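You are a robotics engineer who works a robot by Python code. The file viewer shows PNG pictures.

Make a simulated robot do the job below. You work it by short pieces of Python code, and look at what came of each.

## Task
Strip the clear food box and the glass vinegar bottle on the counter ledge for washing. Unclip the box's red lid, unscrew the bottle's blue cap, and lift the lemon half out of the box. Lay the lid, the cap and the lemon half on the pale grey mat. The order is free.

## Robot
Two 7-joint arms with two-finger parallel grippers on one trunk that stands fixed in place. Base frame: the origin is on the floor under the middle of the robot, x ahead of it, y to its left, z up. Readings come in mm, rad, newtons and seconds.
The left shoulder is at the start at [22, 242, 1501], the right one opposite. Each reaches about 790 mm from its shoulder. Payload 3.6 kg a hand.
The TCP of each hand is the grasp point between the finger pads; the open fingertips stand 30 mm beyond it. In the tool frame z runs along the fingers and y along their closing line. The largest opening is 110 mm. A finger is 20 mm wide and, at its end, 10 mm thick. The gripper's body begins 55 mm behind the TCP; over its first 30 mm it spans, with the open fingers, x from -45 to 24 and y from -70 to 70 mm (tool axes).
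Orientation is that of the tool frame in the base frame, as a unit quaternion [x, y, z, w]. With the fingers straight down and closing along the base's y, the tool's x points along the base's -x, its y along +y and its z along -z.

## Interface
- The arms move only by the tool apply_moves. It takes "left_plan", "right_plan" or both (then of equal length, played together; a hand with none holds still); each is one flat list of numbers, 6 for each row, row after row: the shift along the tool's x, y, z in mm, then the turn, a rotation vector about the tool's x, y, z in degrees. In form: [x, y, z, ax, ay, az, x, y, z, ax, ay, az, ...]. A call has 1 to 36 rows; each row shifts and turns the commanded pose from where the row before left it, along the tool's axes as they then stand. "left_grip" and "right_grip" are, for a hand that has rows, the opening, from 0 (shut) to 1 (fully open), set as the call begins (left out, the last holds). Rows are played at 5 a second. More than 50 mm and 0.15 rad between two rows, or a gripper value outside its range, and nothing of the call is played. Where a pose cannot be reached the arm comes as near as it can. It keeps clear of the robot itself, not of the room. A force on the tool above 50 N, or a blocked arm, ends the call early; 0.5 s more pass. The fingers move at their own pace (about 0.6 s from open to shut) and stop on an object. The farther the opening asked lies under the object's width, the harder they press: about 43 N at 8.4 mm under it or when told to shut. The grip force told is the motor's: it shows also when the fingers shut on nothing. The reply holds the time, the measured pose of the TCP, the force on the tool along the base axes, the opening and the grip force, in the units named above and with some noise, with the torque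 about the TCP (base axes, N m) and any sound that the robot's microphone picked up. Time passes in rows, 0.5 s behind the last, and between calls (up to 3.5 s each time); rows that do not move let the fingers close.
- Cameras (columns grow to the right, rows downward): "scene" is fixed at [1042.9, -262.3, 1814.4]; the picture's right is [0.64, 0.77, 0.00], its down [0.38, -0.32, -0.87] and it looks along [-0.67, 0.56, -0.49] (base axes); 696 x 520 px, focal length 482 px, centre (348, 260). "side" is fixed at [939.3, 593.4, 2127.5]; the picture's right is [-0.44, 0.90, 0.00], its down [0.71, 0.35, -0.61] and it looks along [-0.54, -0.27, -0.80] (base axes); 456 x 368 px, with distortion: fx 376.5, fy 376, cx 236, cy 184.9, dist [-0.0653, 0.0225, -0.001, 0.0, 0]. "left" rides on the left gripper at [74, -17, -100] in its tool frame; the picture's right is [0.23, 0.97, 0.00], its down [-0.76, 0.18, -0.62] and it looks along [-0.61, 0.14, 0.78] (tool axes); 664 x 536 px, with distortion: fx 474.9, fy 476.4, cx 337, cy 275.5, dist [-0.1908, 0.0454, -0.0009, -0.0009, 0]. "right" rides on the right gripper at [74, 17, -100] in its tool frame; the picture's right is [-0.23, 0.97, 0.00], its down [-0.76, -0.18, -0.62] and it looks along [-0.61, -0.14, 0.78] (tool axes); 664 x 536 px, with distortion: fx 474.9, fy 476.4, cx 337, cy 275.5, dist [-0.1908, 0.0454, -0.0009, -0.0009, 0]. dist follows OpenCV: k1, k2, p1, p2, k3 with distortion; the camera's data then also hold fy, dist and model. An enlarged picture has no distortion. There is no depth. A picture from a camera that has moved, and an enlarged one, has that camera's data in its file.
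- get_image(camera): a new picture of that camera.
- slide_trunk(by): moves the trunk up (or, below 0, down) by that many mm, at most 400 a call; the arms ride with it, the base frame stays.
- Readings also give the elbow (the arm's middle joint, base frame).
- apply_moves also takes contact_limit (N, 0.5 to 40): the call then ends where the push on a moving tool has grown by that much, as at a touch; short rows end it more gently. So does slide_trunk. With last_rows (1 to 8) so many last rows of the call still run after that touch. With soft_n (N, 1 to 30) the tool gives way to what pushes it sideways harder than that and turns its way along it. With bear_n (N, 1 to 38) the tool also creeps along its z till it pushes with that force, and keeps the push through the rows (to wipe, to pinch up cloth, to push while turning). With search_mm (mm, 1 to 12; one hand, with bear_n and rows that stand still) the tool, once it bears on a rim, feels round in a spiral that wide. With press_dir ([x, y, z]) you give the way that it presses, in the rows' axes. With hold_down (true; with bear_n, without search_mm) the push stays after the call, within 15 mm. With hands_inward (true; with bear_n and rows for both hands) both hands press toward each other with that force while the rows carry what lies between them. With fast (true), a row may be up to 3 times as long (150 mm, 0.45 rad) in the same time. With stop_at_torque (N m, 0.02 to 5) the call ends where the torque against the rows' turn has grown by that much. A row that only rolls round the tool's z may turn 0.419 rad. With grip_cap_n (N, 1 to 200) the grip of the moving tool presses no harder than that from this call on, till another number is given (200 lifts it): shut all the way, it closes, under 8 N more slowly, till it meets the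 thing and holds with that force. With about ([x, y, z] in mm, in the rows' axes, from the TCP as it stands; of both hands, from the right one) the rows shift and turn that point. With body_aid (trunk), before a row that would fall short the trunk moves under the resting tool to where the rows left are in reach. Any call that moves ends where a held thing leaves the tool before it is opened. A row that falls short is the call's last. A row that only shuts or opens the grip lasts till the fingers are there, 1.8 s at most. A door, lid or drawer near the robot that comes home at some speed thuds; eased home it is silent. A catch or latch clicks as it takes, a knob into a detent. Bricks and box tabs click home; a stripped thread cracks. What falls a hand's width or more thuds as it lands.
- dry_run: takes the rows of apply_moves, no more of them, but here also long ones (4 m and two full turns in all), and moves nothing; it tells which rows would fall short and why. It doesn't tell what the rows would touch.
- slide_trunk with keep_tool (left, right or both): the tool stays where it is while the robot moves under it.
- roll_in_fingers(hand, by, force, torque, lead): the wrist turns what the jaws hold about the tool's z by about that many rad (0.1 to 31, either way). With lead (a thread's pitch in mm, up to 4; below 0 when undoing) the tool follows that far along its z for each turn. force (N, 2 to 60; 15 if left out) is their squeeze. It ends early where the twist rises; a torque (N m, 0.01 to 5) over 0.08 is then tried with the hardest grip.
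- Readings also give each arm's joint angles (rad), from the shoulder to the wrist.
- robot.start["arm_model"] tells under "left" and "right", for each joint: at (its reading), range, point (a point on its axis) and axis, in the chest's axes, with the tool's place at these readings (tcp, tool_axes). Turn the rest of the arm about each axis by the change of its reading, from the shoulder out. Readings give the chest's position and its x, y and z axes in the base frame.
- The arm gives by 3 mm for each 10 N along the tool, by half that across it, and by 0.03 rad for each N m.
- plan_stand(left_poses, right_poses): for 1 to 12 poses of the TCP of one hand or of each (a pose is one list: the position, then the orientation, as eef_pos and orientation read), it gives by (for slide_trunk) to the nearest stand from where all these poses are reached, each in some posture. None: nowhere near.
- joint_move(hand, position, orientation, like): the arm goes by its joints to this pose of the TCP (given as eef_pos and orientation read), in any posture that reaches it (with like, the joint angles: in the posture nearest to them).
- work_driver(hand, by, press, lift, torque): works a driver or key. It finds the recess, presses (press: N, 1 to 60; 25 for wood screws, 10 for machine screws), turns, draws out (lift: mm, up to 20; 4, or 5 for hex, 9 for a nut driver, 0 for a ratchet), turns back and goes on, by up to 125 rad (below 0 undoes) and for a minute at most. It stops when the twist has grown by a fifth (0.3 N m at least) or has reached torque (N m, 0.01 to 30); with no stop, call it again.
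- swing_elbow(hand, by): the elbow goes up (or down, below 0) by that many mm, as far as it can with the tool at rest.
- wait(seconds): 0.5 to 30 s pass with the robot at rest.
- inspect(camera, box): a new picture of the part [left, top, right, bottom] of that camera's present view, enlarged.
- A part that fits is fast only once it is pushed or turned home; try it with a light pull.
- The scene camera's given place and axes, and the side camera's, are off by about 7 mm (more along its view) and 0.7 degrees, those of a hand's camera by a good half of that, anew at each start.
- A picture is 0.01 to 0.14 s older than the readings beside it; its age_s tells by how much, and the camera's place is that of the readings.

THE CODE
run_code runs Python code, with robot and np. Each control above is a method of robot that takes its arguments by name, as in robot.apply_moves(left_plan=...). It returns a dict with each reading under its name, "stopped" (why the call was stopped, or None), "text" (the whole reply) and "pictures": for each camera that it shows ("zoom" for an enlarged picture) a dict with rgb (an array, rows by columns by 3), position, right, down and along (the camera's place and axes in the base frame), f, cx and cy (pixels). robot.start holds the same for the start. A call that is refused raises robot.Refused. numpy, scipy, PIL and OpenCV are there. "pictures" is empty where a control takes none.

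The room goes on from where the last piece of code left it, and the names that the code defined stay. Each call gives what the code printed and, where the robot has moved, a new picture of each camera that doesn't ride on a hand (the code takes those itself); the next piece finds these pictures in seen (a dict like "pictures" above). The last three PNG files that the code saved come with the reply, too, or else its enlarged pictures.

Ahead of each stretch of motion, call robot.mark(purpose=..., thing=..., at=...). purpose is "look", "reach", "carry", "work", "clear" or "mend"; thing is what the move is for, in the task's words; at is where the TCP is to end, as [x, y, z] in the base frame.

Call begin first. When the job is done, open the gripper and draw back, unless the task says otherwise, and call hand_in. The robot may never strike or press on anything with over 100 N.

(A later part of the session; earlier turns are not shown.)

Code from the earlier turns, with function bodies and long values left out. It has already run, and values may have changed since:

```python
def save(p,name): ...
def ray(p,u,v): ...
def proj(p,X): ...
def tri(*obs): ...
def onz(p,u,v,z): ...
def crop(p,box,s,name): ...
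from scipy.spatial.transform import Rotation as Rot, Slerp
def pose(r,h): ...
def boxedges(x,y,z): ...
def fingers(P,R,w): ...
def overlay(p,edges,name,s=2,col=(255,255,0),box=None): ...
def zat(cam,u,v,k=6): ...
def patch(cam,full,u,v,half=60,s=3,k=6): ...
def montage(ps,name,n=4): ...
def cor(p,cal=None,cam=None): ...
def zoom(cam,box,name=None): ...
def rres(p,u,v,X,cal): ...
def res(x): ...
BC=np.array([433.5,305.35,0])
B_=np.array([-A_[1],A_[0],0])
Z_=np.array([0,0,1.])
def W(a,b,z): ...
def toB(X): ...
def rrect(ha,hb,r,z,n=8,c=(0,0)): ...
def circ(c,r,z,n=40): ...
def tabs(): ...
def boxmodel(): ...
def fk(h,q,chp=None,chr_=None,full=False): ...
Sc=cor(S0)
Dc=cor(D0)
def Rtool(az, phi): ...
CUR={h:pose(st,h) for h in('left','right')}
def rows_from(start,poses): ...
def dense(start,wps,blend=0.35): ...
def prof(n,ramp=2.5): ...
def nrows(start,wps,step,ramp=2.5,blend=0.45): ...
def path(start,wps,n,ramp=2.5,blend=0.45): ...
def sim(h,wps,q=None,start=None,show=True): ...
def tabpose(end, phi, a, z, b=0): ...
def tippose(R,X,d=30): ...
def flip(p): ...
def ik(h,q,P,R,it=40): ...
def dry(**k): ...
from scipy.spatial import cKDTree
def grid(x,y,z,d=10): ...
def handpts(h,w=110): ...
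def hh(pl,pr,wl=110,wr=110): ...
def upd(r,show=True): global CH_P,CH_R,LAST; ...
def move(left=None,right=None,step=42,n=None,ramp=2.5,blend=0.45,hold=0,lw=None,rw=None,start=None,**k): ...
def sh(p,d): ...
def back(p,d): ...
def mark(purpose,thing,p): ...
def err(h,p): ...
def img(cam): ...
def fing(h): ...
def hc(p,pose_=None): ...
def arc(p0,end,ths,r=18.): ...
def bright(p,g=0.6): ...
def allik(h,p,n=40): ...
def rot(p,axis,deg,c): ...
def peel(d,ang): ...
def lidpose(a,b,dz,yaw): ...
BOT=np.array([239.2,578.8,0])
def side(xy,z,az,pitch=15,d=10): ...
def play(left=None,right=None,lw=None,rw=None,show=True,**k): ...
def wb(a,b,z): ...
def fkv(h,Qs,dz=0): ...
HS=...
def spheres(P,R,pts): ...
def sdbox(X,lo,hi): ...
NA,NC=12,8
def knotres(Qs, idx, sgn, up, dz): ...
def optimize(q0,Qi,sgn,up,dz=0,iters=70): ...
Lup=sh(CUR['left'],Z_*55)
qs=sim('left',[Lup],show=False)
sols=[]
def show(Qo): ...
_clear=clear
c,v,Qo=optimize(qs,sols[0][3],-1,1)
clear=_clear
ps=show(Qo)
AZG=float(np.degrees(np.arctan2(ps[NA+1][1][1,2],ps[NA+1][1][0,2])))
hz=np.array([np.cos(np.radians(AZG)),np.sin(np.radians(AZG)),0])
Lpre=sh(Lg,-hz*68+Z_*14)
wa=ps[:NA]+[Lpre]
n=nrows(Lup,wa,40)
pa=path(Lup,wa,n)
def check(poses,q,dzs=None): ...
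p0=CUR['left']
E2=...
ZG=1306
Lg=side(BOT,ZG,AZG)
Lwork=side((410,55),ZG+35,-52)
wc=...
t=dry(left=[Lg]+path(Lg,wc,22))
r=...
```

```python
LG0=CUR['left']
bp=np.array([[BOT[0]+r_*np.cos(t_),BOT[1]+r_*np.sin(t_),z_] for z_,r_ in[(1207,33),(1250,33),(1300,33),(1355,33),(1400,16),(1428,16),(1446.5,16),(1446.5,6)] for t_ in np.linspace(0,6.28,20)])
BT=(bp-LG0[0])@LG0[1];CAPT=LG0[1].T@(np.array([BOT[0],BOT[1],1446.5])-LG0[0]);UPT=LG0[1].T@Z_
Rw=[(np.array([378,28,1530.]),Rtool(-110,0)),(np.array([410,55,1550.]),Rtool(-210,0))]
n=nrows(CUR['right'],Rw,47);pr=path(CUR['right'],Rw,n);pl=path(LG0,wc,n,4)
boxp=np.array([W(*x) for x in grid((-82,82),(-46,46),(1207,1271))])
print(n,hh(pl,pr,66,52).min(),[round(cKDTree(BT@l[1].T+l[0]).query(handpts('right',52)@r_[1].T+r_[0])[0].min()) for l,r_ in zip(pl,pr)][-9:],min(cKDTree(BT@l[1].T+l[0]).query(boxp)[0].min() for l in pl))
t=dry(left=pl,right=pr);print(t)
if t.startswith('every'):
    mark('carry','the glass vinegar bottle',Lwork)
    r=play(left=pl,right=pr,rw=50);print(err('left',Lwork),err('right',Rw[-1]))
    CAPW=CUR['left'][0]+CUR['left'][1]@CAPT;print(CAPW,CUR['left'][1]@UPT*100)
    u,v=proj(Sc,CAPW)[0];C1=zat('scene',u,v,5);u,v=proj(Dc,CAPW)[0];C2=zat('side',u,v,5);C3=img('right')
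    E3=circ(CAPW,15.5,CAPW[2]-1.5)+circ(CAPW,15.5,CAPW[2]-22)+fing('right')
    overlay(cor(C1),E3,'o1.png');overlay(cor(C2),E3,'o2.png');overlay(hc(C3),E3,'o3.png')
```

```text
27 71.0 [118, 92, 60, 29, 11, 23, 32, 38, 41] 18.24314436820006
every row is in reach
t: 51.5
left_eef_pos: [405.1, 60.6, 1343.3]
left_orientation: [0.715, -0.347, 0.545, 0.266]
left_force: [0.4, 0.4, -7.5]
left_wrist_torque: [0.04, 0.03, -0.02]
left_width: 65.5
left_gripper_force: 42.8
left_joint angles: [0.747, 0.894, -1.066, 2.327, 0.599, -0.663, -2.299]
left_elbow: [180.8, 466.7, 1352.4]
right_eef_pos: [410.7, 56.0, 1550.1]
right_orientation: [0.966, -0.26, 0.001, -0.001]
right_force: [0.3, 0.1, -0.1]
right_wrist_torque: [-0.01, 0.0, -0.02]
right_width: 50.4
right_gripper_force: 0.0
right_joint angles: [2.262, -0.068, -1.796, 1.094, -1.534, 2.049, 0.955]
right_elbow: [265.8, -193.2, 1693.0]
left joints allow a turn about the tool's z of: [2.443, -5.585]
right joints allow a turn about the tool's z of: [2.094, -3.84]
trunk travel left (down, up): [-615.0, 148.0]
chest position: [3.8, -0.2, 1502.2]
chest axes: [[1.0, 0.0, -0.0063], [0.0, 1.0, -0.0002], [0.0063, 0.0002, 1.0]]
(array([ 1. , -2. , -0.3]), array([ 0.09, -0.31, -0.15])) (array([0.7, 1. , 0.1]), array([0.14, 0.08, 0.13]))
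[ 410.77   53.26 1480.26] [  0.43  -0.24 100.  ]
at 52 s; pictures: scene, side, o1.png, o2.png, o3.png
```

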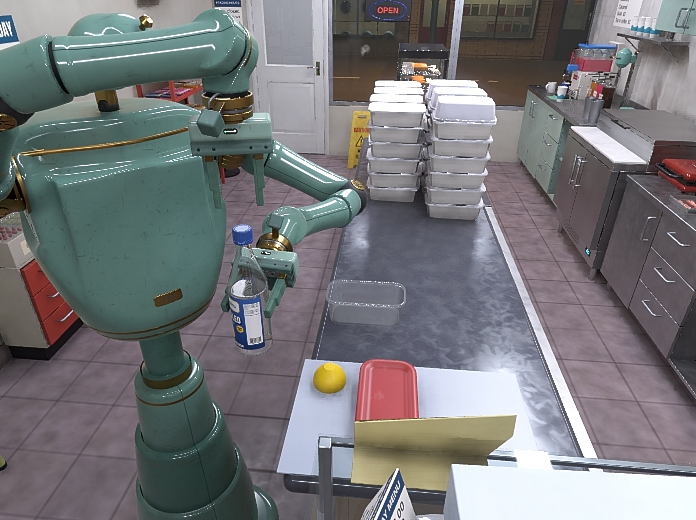

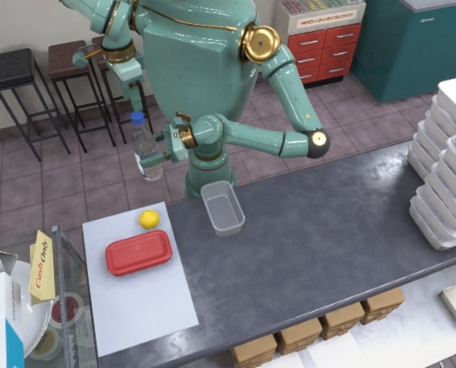

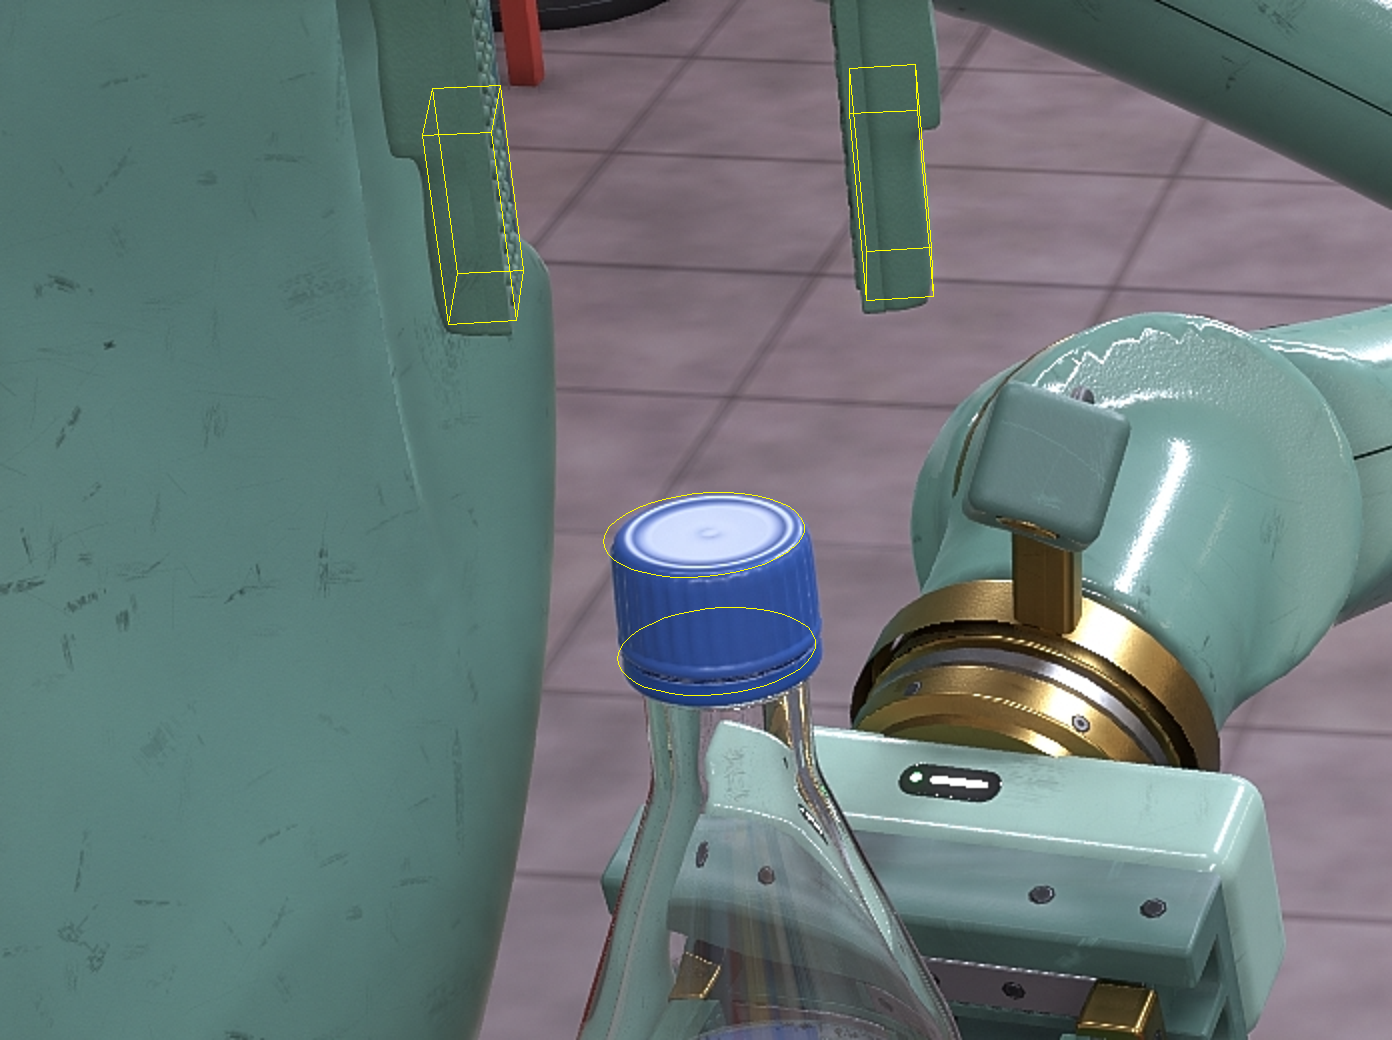

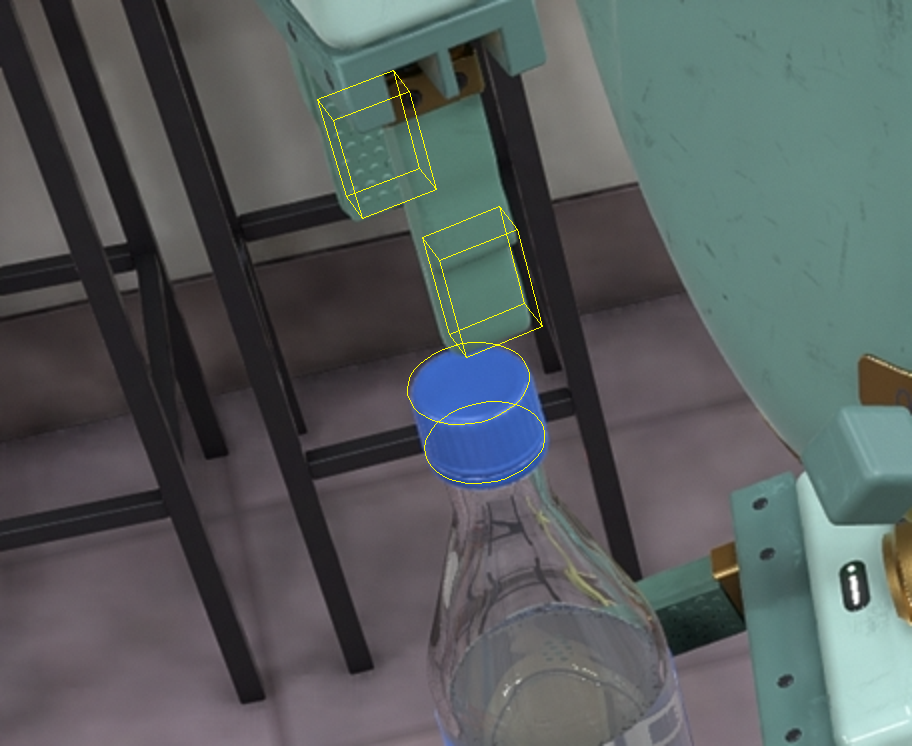

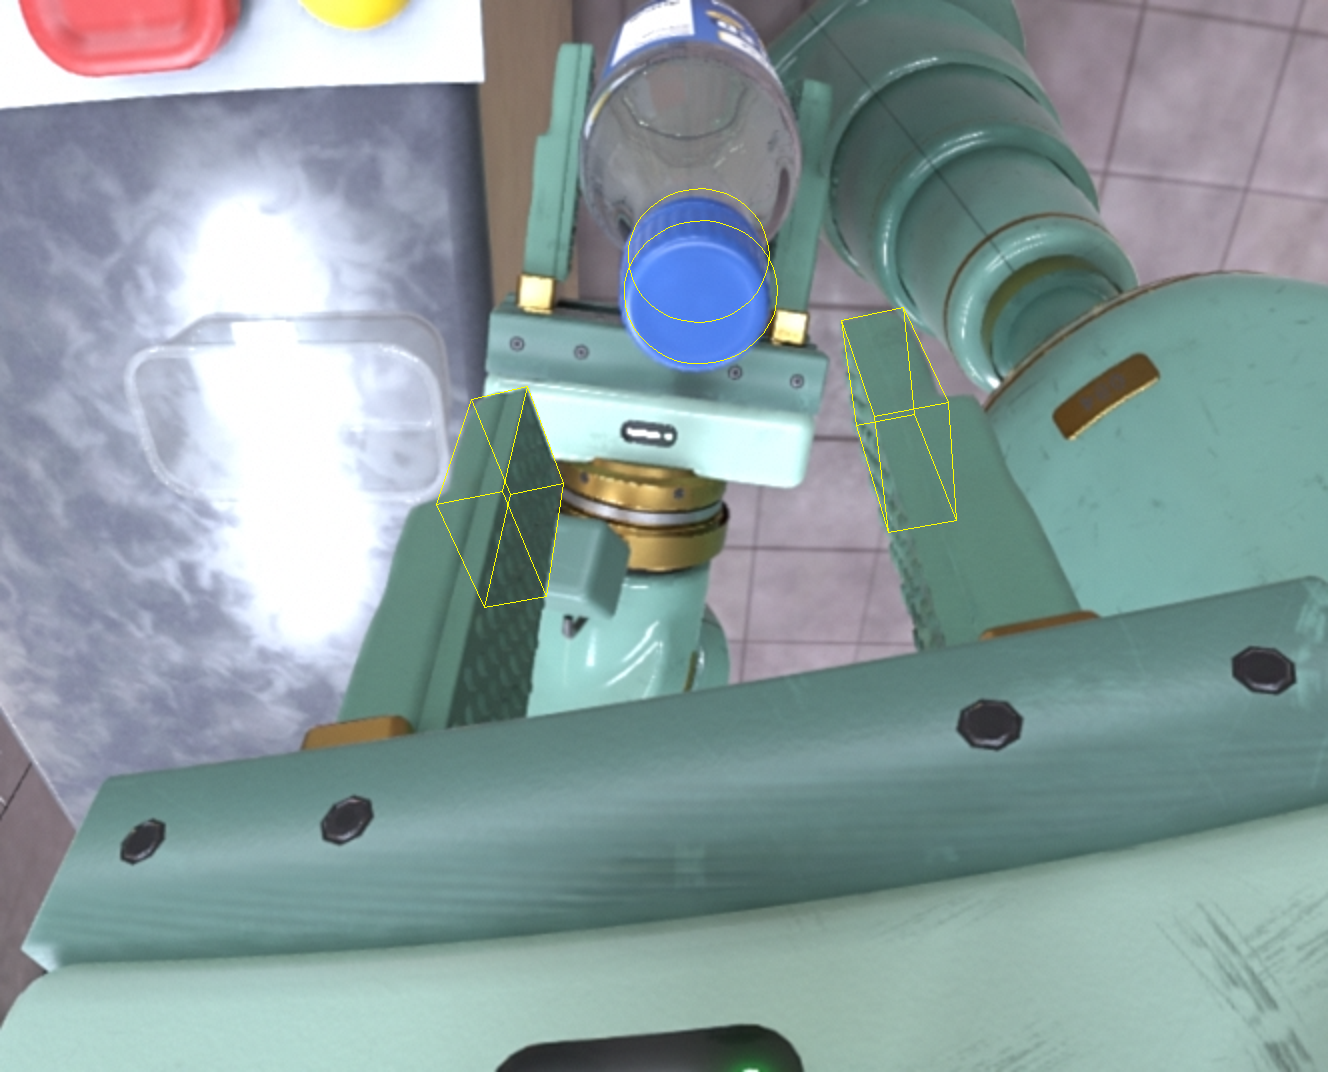

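```python
C4=zoom('right',[294,100,404,189],'o1.png')
P,R=CUR['right'];tip=P+R@[0,0,30]
a=proj(cor(C1),tip)[0]+[-2.5,6];b=proj(cor(C2),tip)[0]+[-4,0]
T,e=tri((cor(C1),*a),(cor(C2),*b));print('tip offset',T-tip,e)
Cc,e=tri((cor(C1),353.5,266),(cor(C2),235,191.5));print('cap',Cc,e,'rel tip',Cc-T)
print(proj(hc(C4),tip+Cc-T))
```

```text
tip offset [ 0.83 -1.84 -0.7 ] [0.6, 0.6]
cap [ 410.7   53.9 1478.8] [0.0, 0.0] rel tip [ -0.9  -0.3 -40.6]
[[319.91 327.26]]
at 52 s; pictures: o1.png
```

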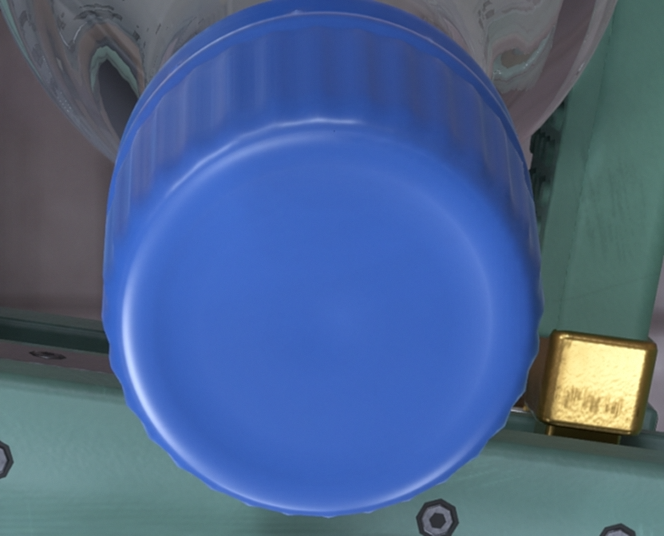

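```python
Rcap=(CUR['right'][0]+[-0.9,-0.3,-55],Rtool(-210-66,0))
pr=path(CUR['right'],[Rcap],9,1.0)
t=dry(right=pr+[(Rcap[0],Rtool(-276+90*k,0)) for k in(1,2,3,3.12)]);print(t)
print(hh([CUR['left']]*8,[(Rcap[0],Rtool(45*k,0)) for k in range(8)],66,50))
mark('reach',"the bottle's blue cap",Rcap)
r=play(right=pr,show=False);print(r['stopped'],r['right_force'],err('right',Rcap))
def capviews():
    global C1,C2,C3
    u,v=proj(Sc,Cc)[0];C1=zat('scene',u,v,6);u,v=proj(Dc,Cc)[0];C2=zat('side',u,v,6);C3=zoom('right',[250,110,450,271])
    P,R=CUR['right'];E=circ(P,15.5,P[2]-30+13)+fing('right')
    save(C1,'o1.png');save(C2,'o2.png');overlay(hc(C3),E,'o3.png')
capviews()
```

```text
every row is in reach
[32. 30. 50. 56. 32. 30. 50. 56.]
None [0.7, 0.2, 0.7] (array([ 1. , -0.3, -0.8]), array([-0.08,  0.09,  0.32]))
at 54 s; pictures: scene, side, o1.png, o2.png, o3.png
```

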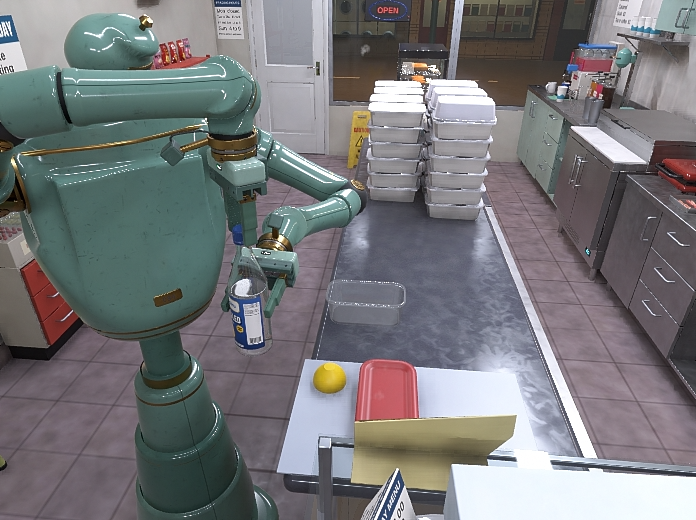

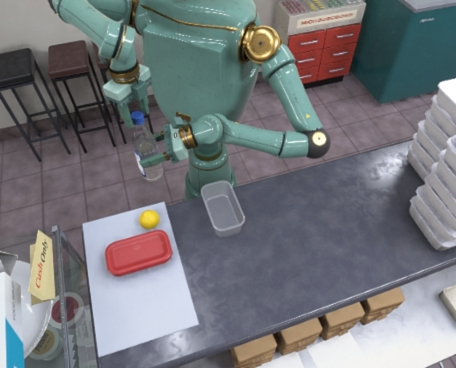

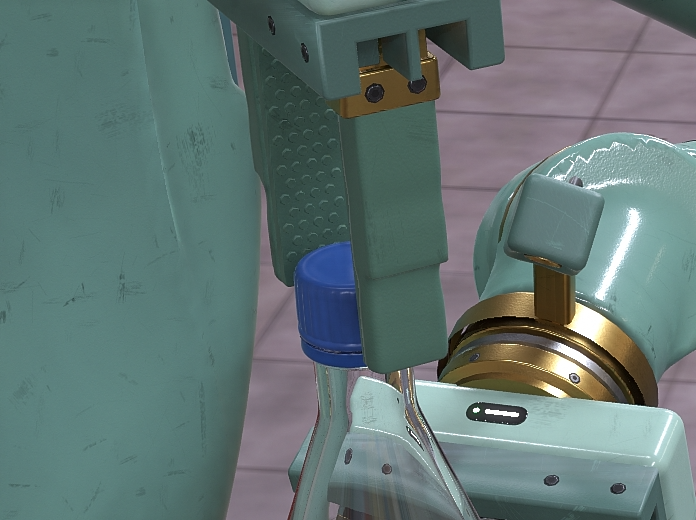

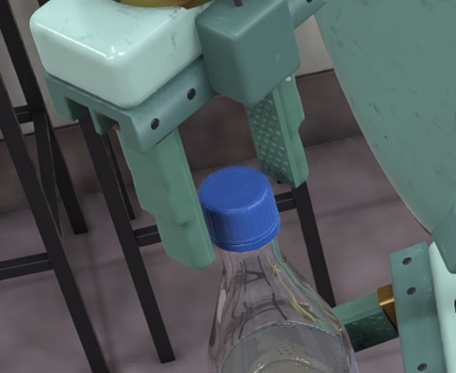

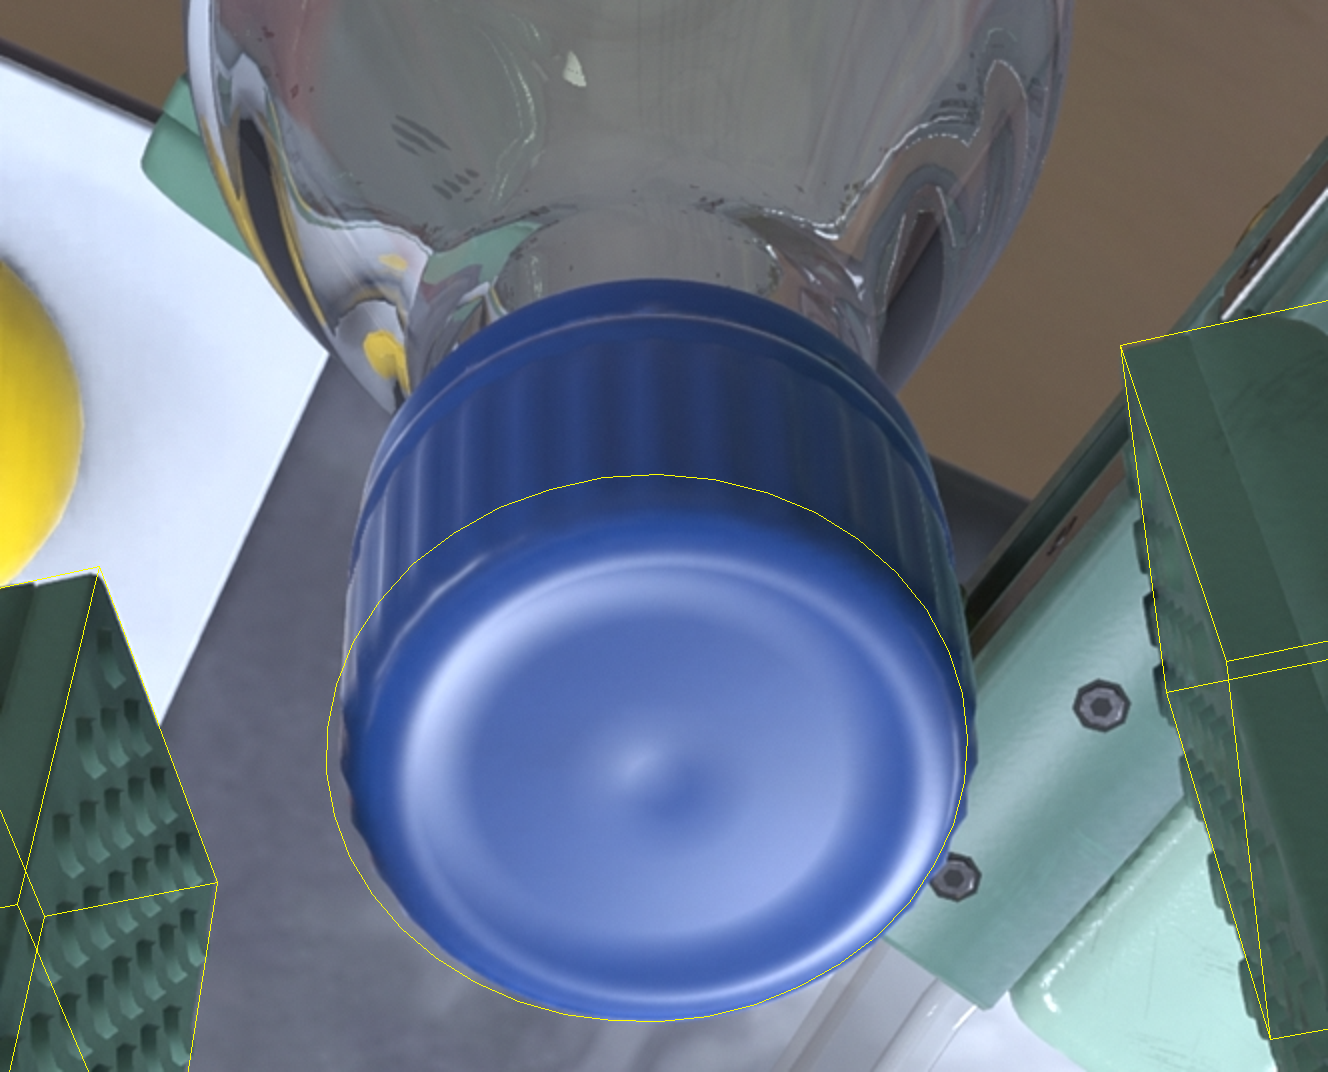

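```python
mark('work',"the bottle's blue cap",sh(CUR['right'],Z_*3))
r=upd(robot.apply_moves(right_plan=[0,0.5,0,0,0,0]+[0.]*18,right_grip=0,grip_cap_n=40),False);print(r['right_width'],r['right_gripper_force'],r['right_force'],r['left_force'])
ang=[4,8,14,20]+[23]*9+[17,8]
def turnrows(ang,lead): return [float(v) for a in ang for v in(0,0,-lead*a/360,0,0,-a)]
if 27<r['right_width']<34:
    try: r=upd(robot.apply_moves(right_plan=turnrows(ang,3.5),stop_at_torque=1.8))
    except robot.Refused as ex:
        print(ex);r=upd(robot.apply_moves(right_plan=turnrows(ang,0),stop_at_torque=1.8))
capviews()
```

```text
30.3 42.8 [1.4, 0.8, -0.1] [-0.5, -0.4, -6.2]
t: 58.9
left_eef_pos: [405.1, 60.2, 1343.0]
left_orientation: [0.715, -0.348, 0.546, 0.265]
left_force: [-1.2, -0.6, -9.8]
left_wrist_torque: [0.07, -0.07, 0.03]
left_width: 65.5
left_gripper_force: 43.0
left_joint angles: [0.745, 0.892, -1.066, 2.327, 0.595, -0.665, -2.299]
left_elbow: [175.4, 466.3, 1352.2]
right_eef_pos: [409.8, 54.2, 1497.3]
right_orientation: [-0.019, 1.0, -0.004, 0.0]
right_force: [1.4, -0.3, 2.4]
right_wrist_torque: [0.0, 0.01, 0.01]
right_width: 30.3
right_gripper_force: 42.7
right_joint angles: [2.171, -0.024, -1.784, 1.246, -1.56, 1.918, -2.594]
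right_elbow: [281.5, -207.0, 1671.6]
right joints allow a turn about the tool's z of: [5.585, -0.349]
trunk travel left (down, up): [-615.0, 148.0]
chest position: [3.8, -0.2, 1502.2]
chest axes: [[1.0, 0.0, -0.0063], [0.0, 1.0, -0.0002], [0.0063, 0.0002, 1.0]]
at 59 s; pictures: scene, side, o1.png, o2.png, o3.png
```

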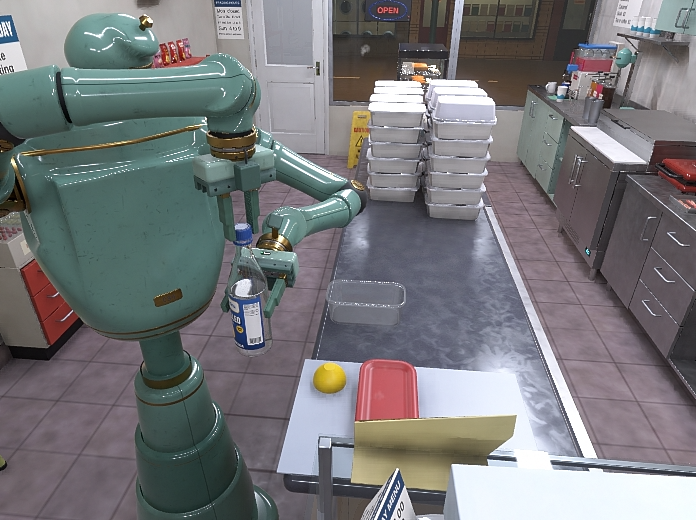

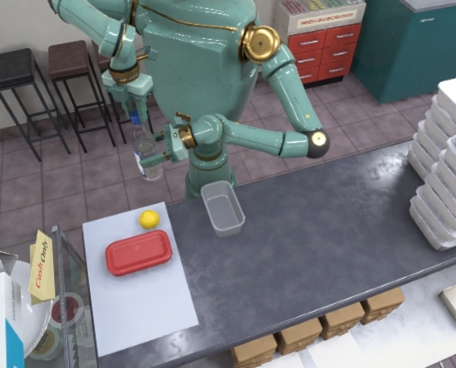

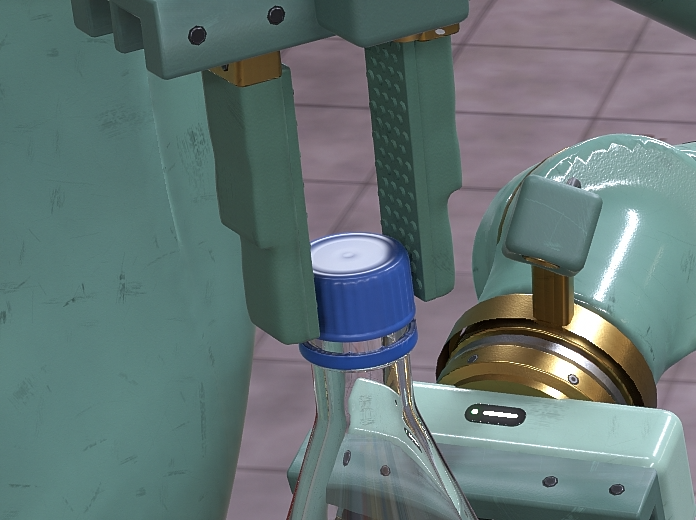

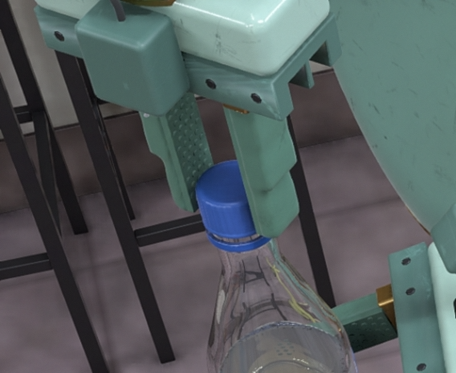

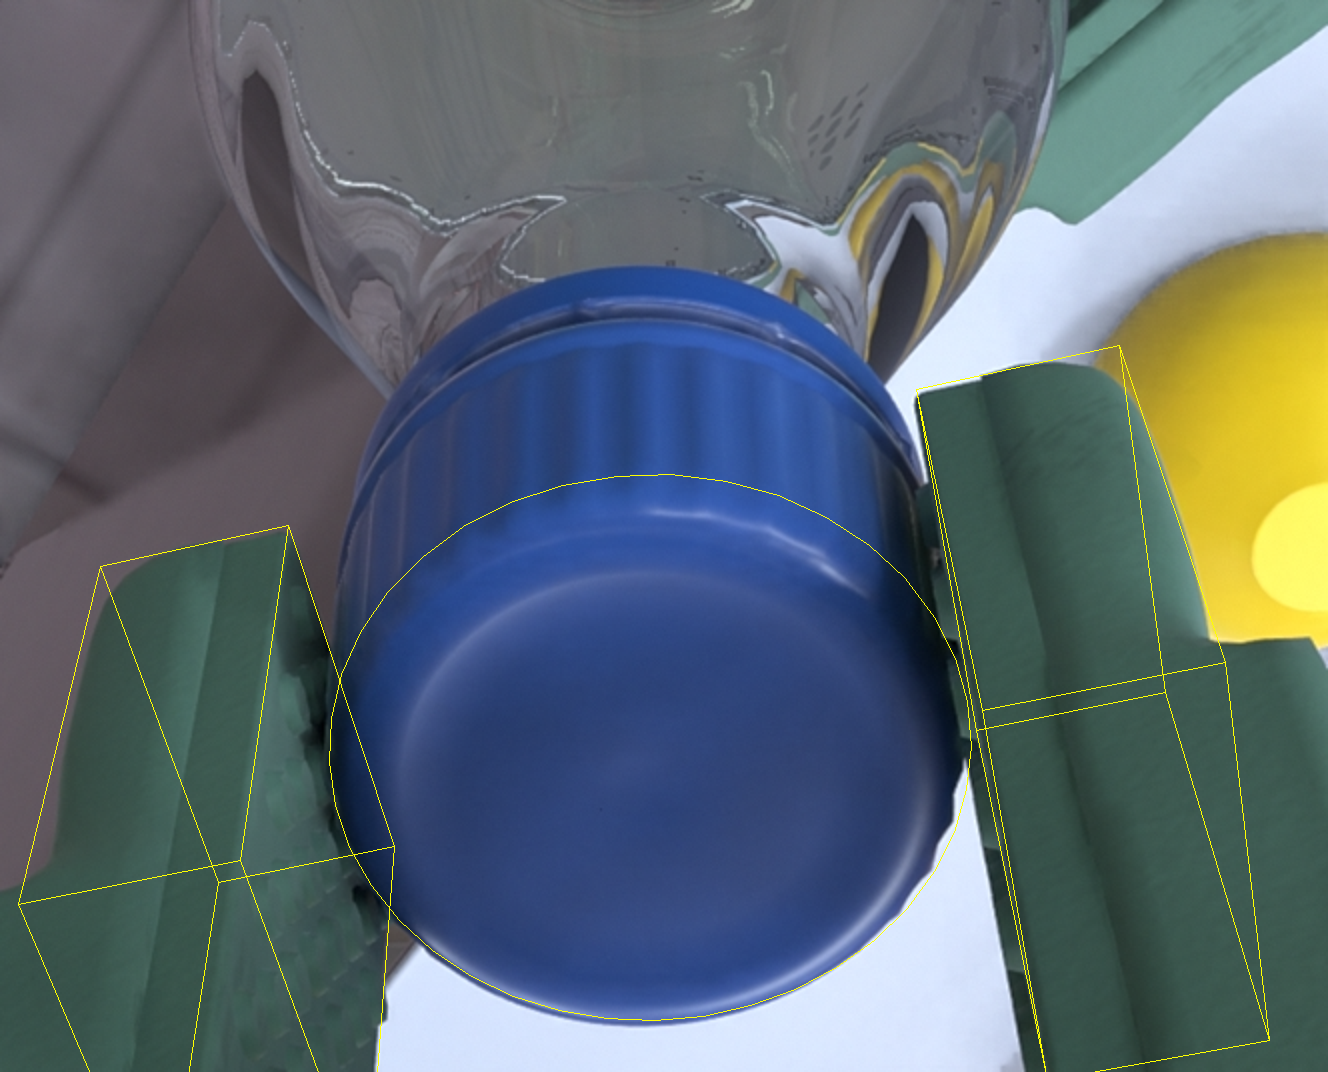

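```python
z0=CUR['right'][0][2]
r=upd(robot.apply_moves(right_plan=[0,0,-1.5,0,0,-3]*3,contact_limit=7))
capviews()
```

```text
t: 59.9
left_eef_pos: [405.1, 60.3, 1343.5]
left_orientation: [0.715, -0.347, 0.546, 0.266]
left_force: [-0.4, 0.1, -7.3]
left_wrist_torque: [-0.01, 0.0, 0.02]
left_width: 65.5
left_gripper_force: 43.1
left_joint angles: [0.747, 0.892, -1.066, 2.327, 0.599, -0.665, -2.297]
left_elbow: [178.2, 468.0, 1352.2]
right_eef_pos: [408.9, 55.1, 1501.5]
right_orientation: [-0.095, 0.995, -0.003, -0.001]
right_force: [-0.5, 0.3, -0.7]
right_wrist_torque: [-0.05, -0.02, 0.0]
right_width: 30.3
right_gripper_force: 42.6
right_joint angles: [2.178, -0.028, -1.784, 1.236, -1.559, 1.93, -2.758]
right_elbow: [282.1, -204.4, 1671.0]
right joints allow a turn about the tool's z of: [5.76, -0.175]
trunk travel left (down, up): [-615.0, 148.0]
chest position: [3.7, -0.1, 1502.2]
chest axes: [[1.0, 0.0, -0.0062], [0.0, 1.0, -0.0002], [0.0062, 0.0002, 1.0]]
at 60 s; pictures: scene, side, o1.png, o2.png, o3.png
```

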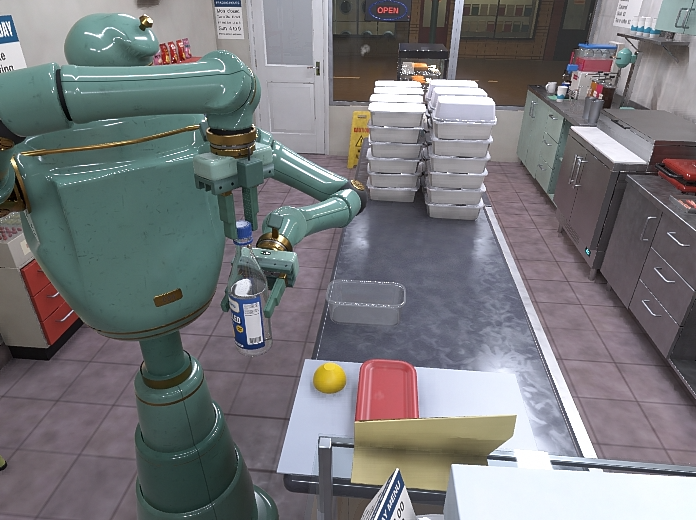

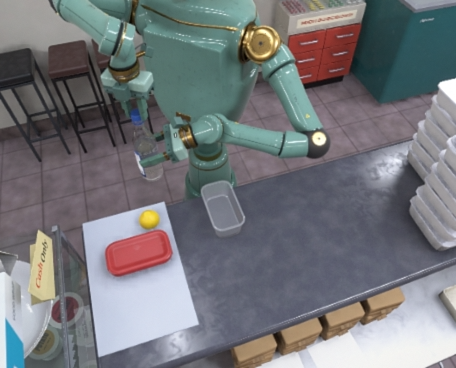

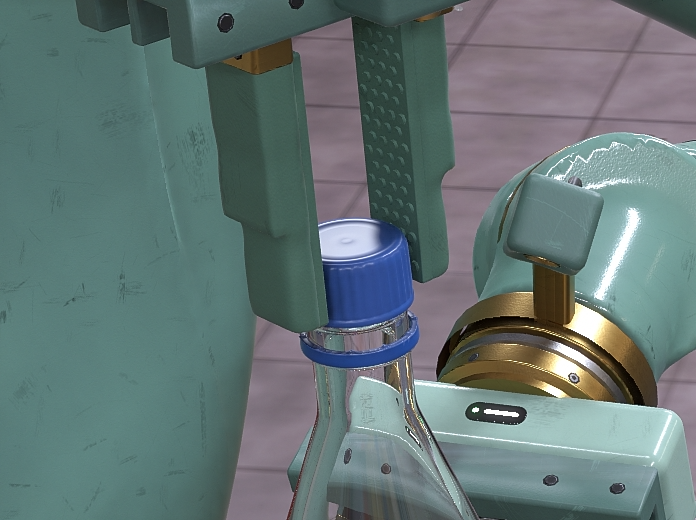

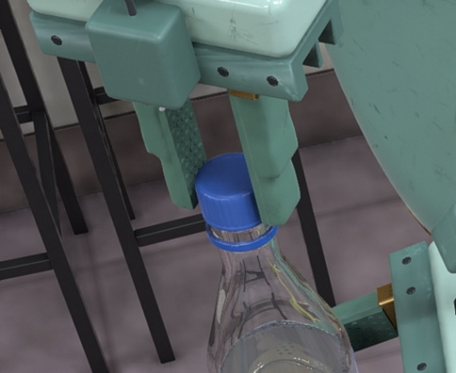

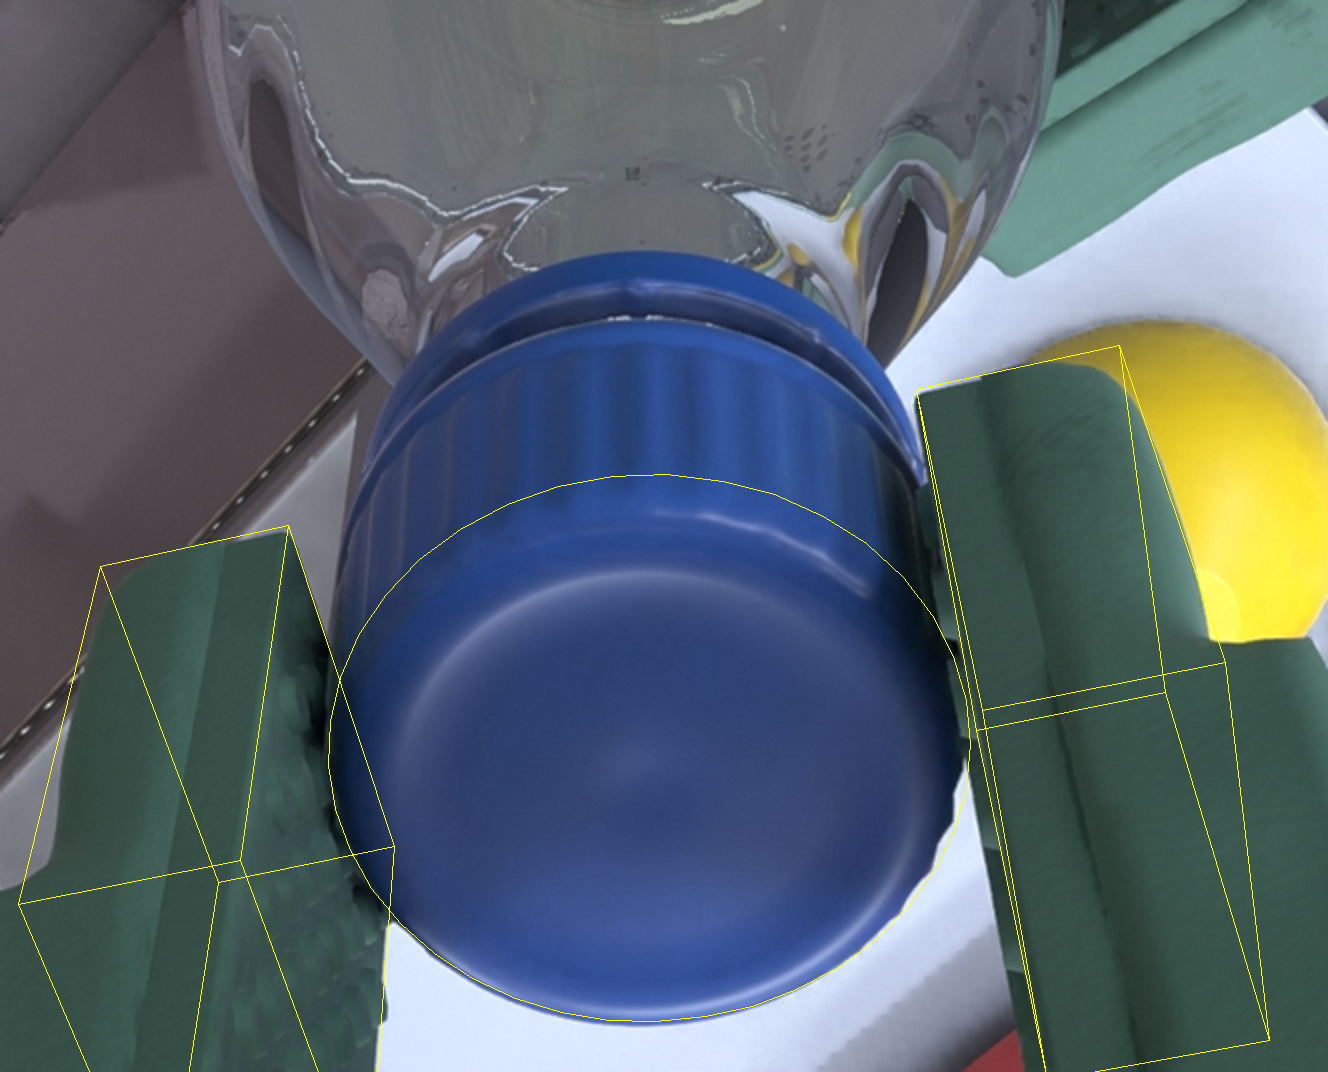

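```python
def rollz(R,d): return R@Rot.from_rotvec([0,0,np.radians(d)]).as_matrix()
def capplace(phi): return tippose(rollz(Rtool(28,phi),32),W(-55,-283,1211+15.5*np.sin(np.radians(phi))),34)
mark('carry',"the bottle's blue cap",capplace(16))
r=upd(robot.apply_moves(right_plan=[0,0,-4.8,0,0,0]*4,contact_limit=6),False);print(r['stopped'],r['right_force'],r['left_force'],r['right_eef_pos'],r['right_width'])
capviews()
for phi in(13,14,15,16,18):
    Rp=capplace(phi);Rw=[sh(CUR['right'],[25,-8,8]),(np.array([500,40,1470.]),rollz(Rtool(28,8),28)),sh(Rp,Z_*60),Rp]
    print(phi,dry(right=Rw));sim('right',Rw[-1:],sim('right',Rw[:-1],show=False),Rw[-2])
```

```text
None [-0.5, -0.1, -0.6] [0.8, 0.9, -7.7] [408.1, 54.8, 1520.2] 30.3
13 every row is in reach
right [ 588.3    62.98 1247.62] q [ 1.47 -0.39 -1.76  0.2  -1.89  1.44 -2.88] err 18.8/18.8 elbow [ 298.  -97. 1465.] wrist [ 557.   29. 1432.]
14 every row is in reach
right [ 587.79   62.71 1247.74] q [ 1.46 -0.3  -1.66  0.4  -2.03  1.43 -2.76] err 0.0/0.0 elbow [ 311. -122. 1467.] wrist [ 547.   41. 1432.]
15 every row is in reach
right [ 587.28   62.44 1247.85] q [ 1.47 -0.25 -1.68  0.5  -2.02  1.41 -2.7 ] err 0.0/0.0 elbow [ 316. -135. 1468.] wrist [ 544.   39. 1431.]
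16 every row is in reach
right [ 586.78   62.17 1247.96] q [ 1.49 -0.22 -1.73  0.57 -1.98  1.37 -2.64] err 0.0/0.0 elbow [ 320. -145. 1471.] wrist [ 541.   38. 1431.]
18 every row is in reach
right [ 585.78   61.64 1248.13] q [ 1.53 -0.18 -1.84  0.68 -1.87  1.27 -2.54] err 0.0/0.0 elbow [ 325. -159. 1481.] wrist [ 534.   34. 1429.]
at 61 s; pictures: scene, side, o1.png, o2.png, o3.png
```

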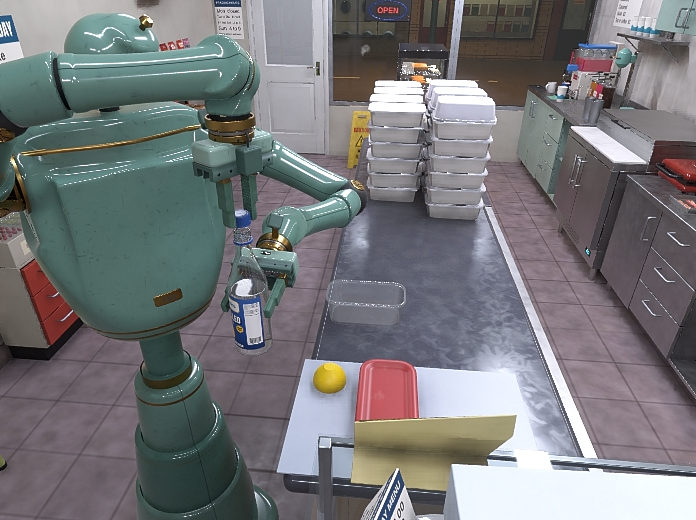

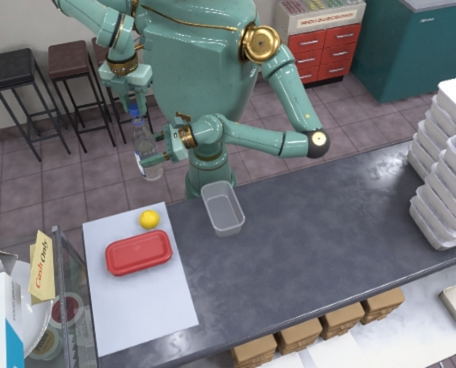

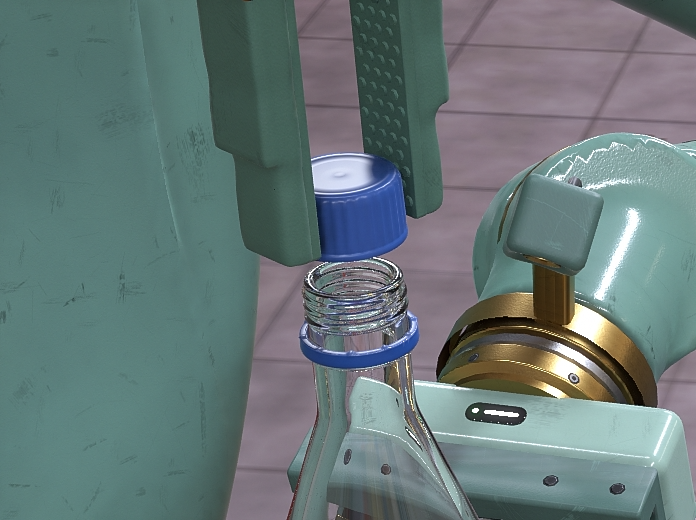

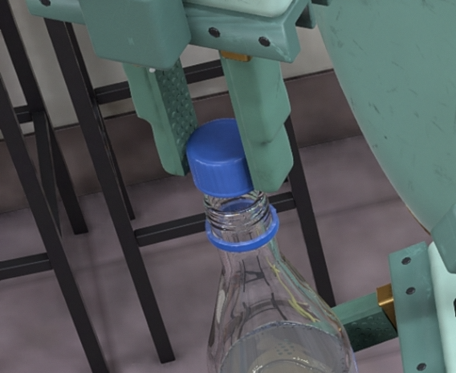

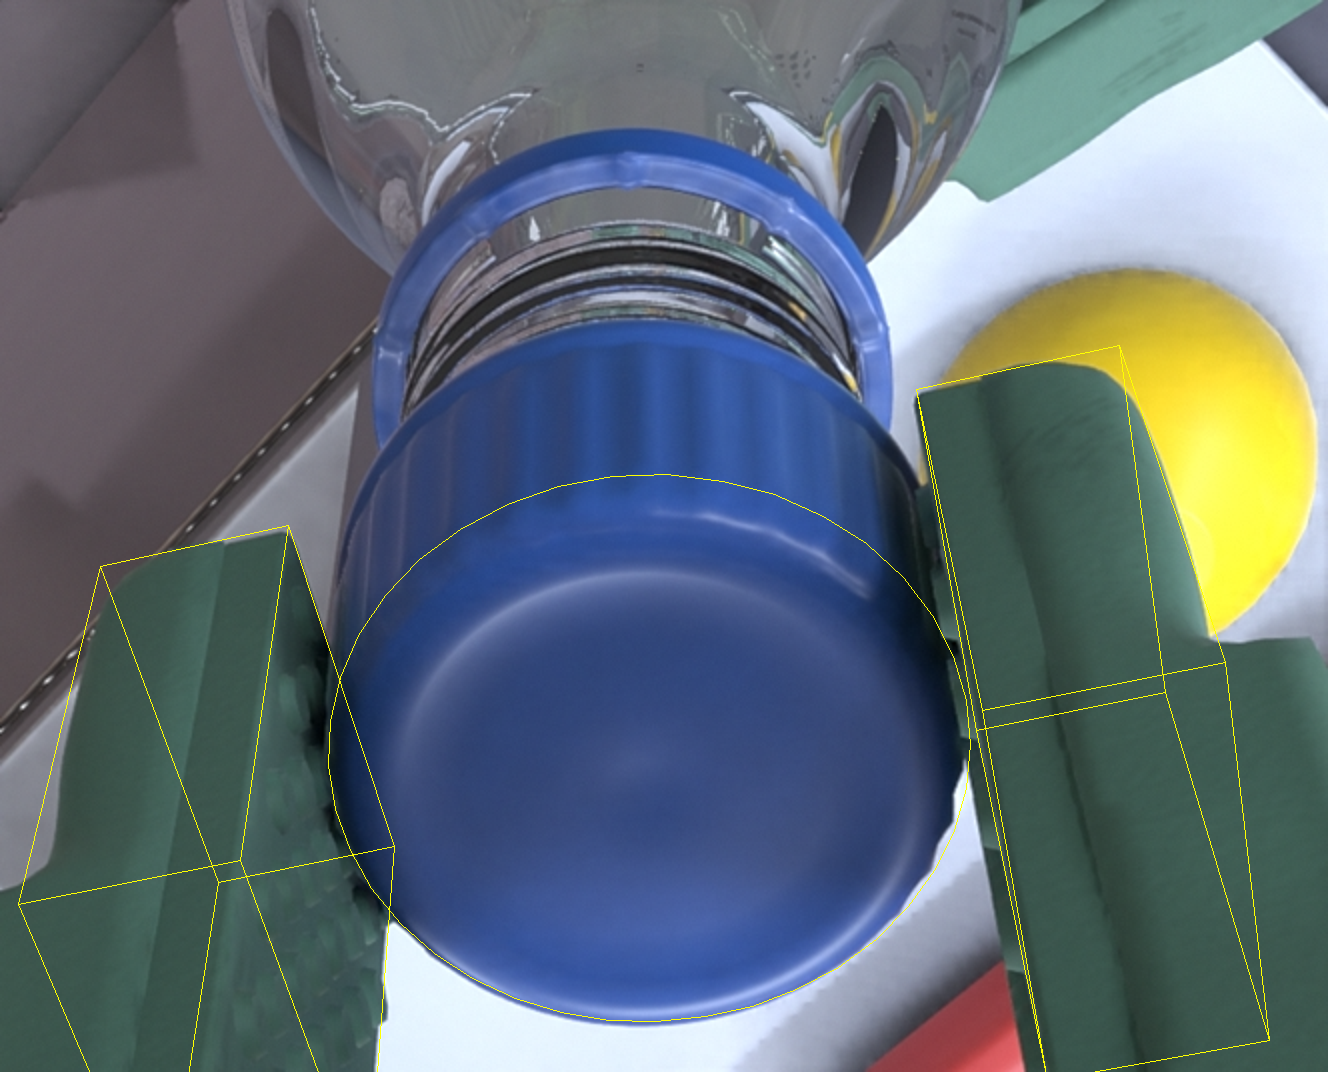

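```python
X_,e=tri((Sc,325,441),(Dc,55,228));print('case corner',toB(X_),e)
Rp=capplace(15);Rw=[sh(CUR['right'],[28,-12,14]),(np.array([505,28,1490.]),rollz(Rtool(28,8),28)),sh(Rp,Z_*60),sh(Rp,Z_*7)]
LW0=CUR['left'];Lback=sh(LG0,Z_*7)
wb_=[side((430,125),ZG+74,-44),side((445,215),ZG+90,-34),side((428,365),ZG+90,-13),side((345,500),ZG+72,5),sh(LG0,[4,-2,34]),Lback]
n=30;pl=[LW0]*3+path(LW0,wb_,n-3,5);pr=path(CUR['right'],Rw,n-4,3);pr+=[pr[-1]]*4
rp=np.vstack([handpts('right',31),grid((-15,15),(-15,15),(15,34))])
c1=hh(pl,pr,66,31).min();c2=[round(cKDTree(BT@l[1].T+l[0]).query(rp@r_[1].T+r_[0])[0].min()) for l,r_ in zip(pl,pr)];c3=min(cKDTree(BT@l[1].T+l[0]).query(boxp)[0].min() for l in pl)
bmin=min(((rp@r_[1].T+r_[0]-BC)@B_).min() for r_ in pr)
print(c1,c2,c3,bmin)
t=dry(left=pl,right=pr);print(t)
if t.startswith('every') and c1>25 and min(c2)>6 and c3>12 and bmin>toB(X_)[1]+40:
    mark('carry',"the bottle's blue cap",Rp)
    r=play(left=pl,right=pr);print(err('left',Lback),err('right',Rw[-1]))
    B2=zoom('scene',[325,150,465,255]);overlay(cor(B2),E2,'o1.png');S3=zoom('scene',[260,365,376,452],'o2.png');save(img('right'),'o3.png')
```

```text
case corner [ -28.35 -427.65 1326.5 ] [0.1, 0.1]
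50.0 [7, 10, 15, 13, 14, 27, 43, 45, 53, 76, 101, 122, 143, 167, 195, 223, 252, 277, 303, 330, 357, 383, 409, 434, 458, 480, 496, 500, 501, 501] 21.360807107921996 -336.59917246883435
every row is in reach
t: 68.1
left_eef_pos: [232.0, 579.6, 1315.1]
left_orientation: [0.779, 0.143, 0.601, -0.107]
left_force: [-0.7, -0.7, -7.3]
left_wrist_torque: [-0.03, 0.09, 0.02]
left_width: 65.5
left_gripper_force: 42.9
left_joint angles: [1.105, 2.258, -1.974, 2.271, -0.934, -0.737, -0.333]
left_elbow: [-143.4, 499.7, 1571.4]
right_eef_pos: [588.5, 64.2, 1256.1]
right_orientation: [0.03, 0.991, 0.067, 0.113]
right_force: [-0.7, 0.5, -1.1]
right_wrist_torque: [0.0, 0.01, 0.0]
right_width: 30.3
right_gripper_force: 43.0
right_joint angles: [1.546, -0.276, -1.915, 0.476, -1.726, 1.342, -2.707]
right_elbow: [313.0, -133.0, 1481.2]
left joints allow a turn about the tool's z of: [4.363, -5.061]
right joints allow a turn about the tool's z of: [5.76, -0.349]
trunk travel left (down, up): [-615.0, 148.0]
chest position: [2.6, 2.2, 1501.0]
chest axes: [[1.0, 0.0, -0.0061], [0.0, 1.0, -0.0009], [0.0061, 0.0009, 1.0]]
(array([ 1. ,  3.6, -1.4]), array([-0.53,  0.3 , -0.15])) (array([1.2, 1.8, 1.2]), array([-0.26,  0.05, -0.5 ]))
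at 68 s; pictures: scene, side, o1.png, o2.png, o3.png
```

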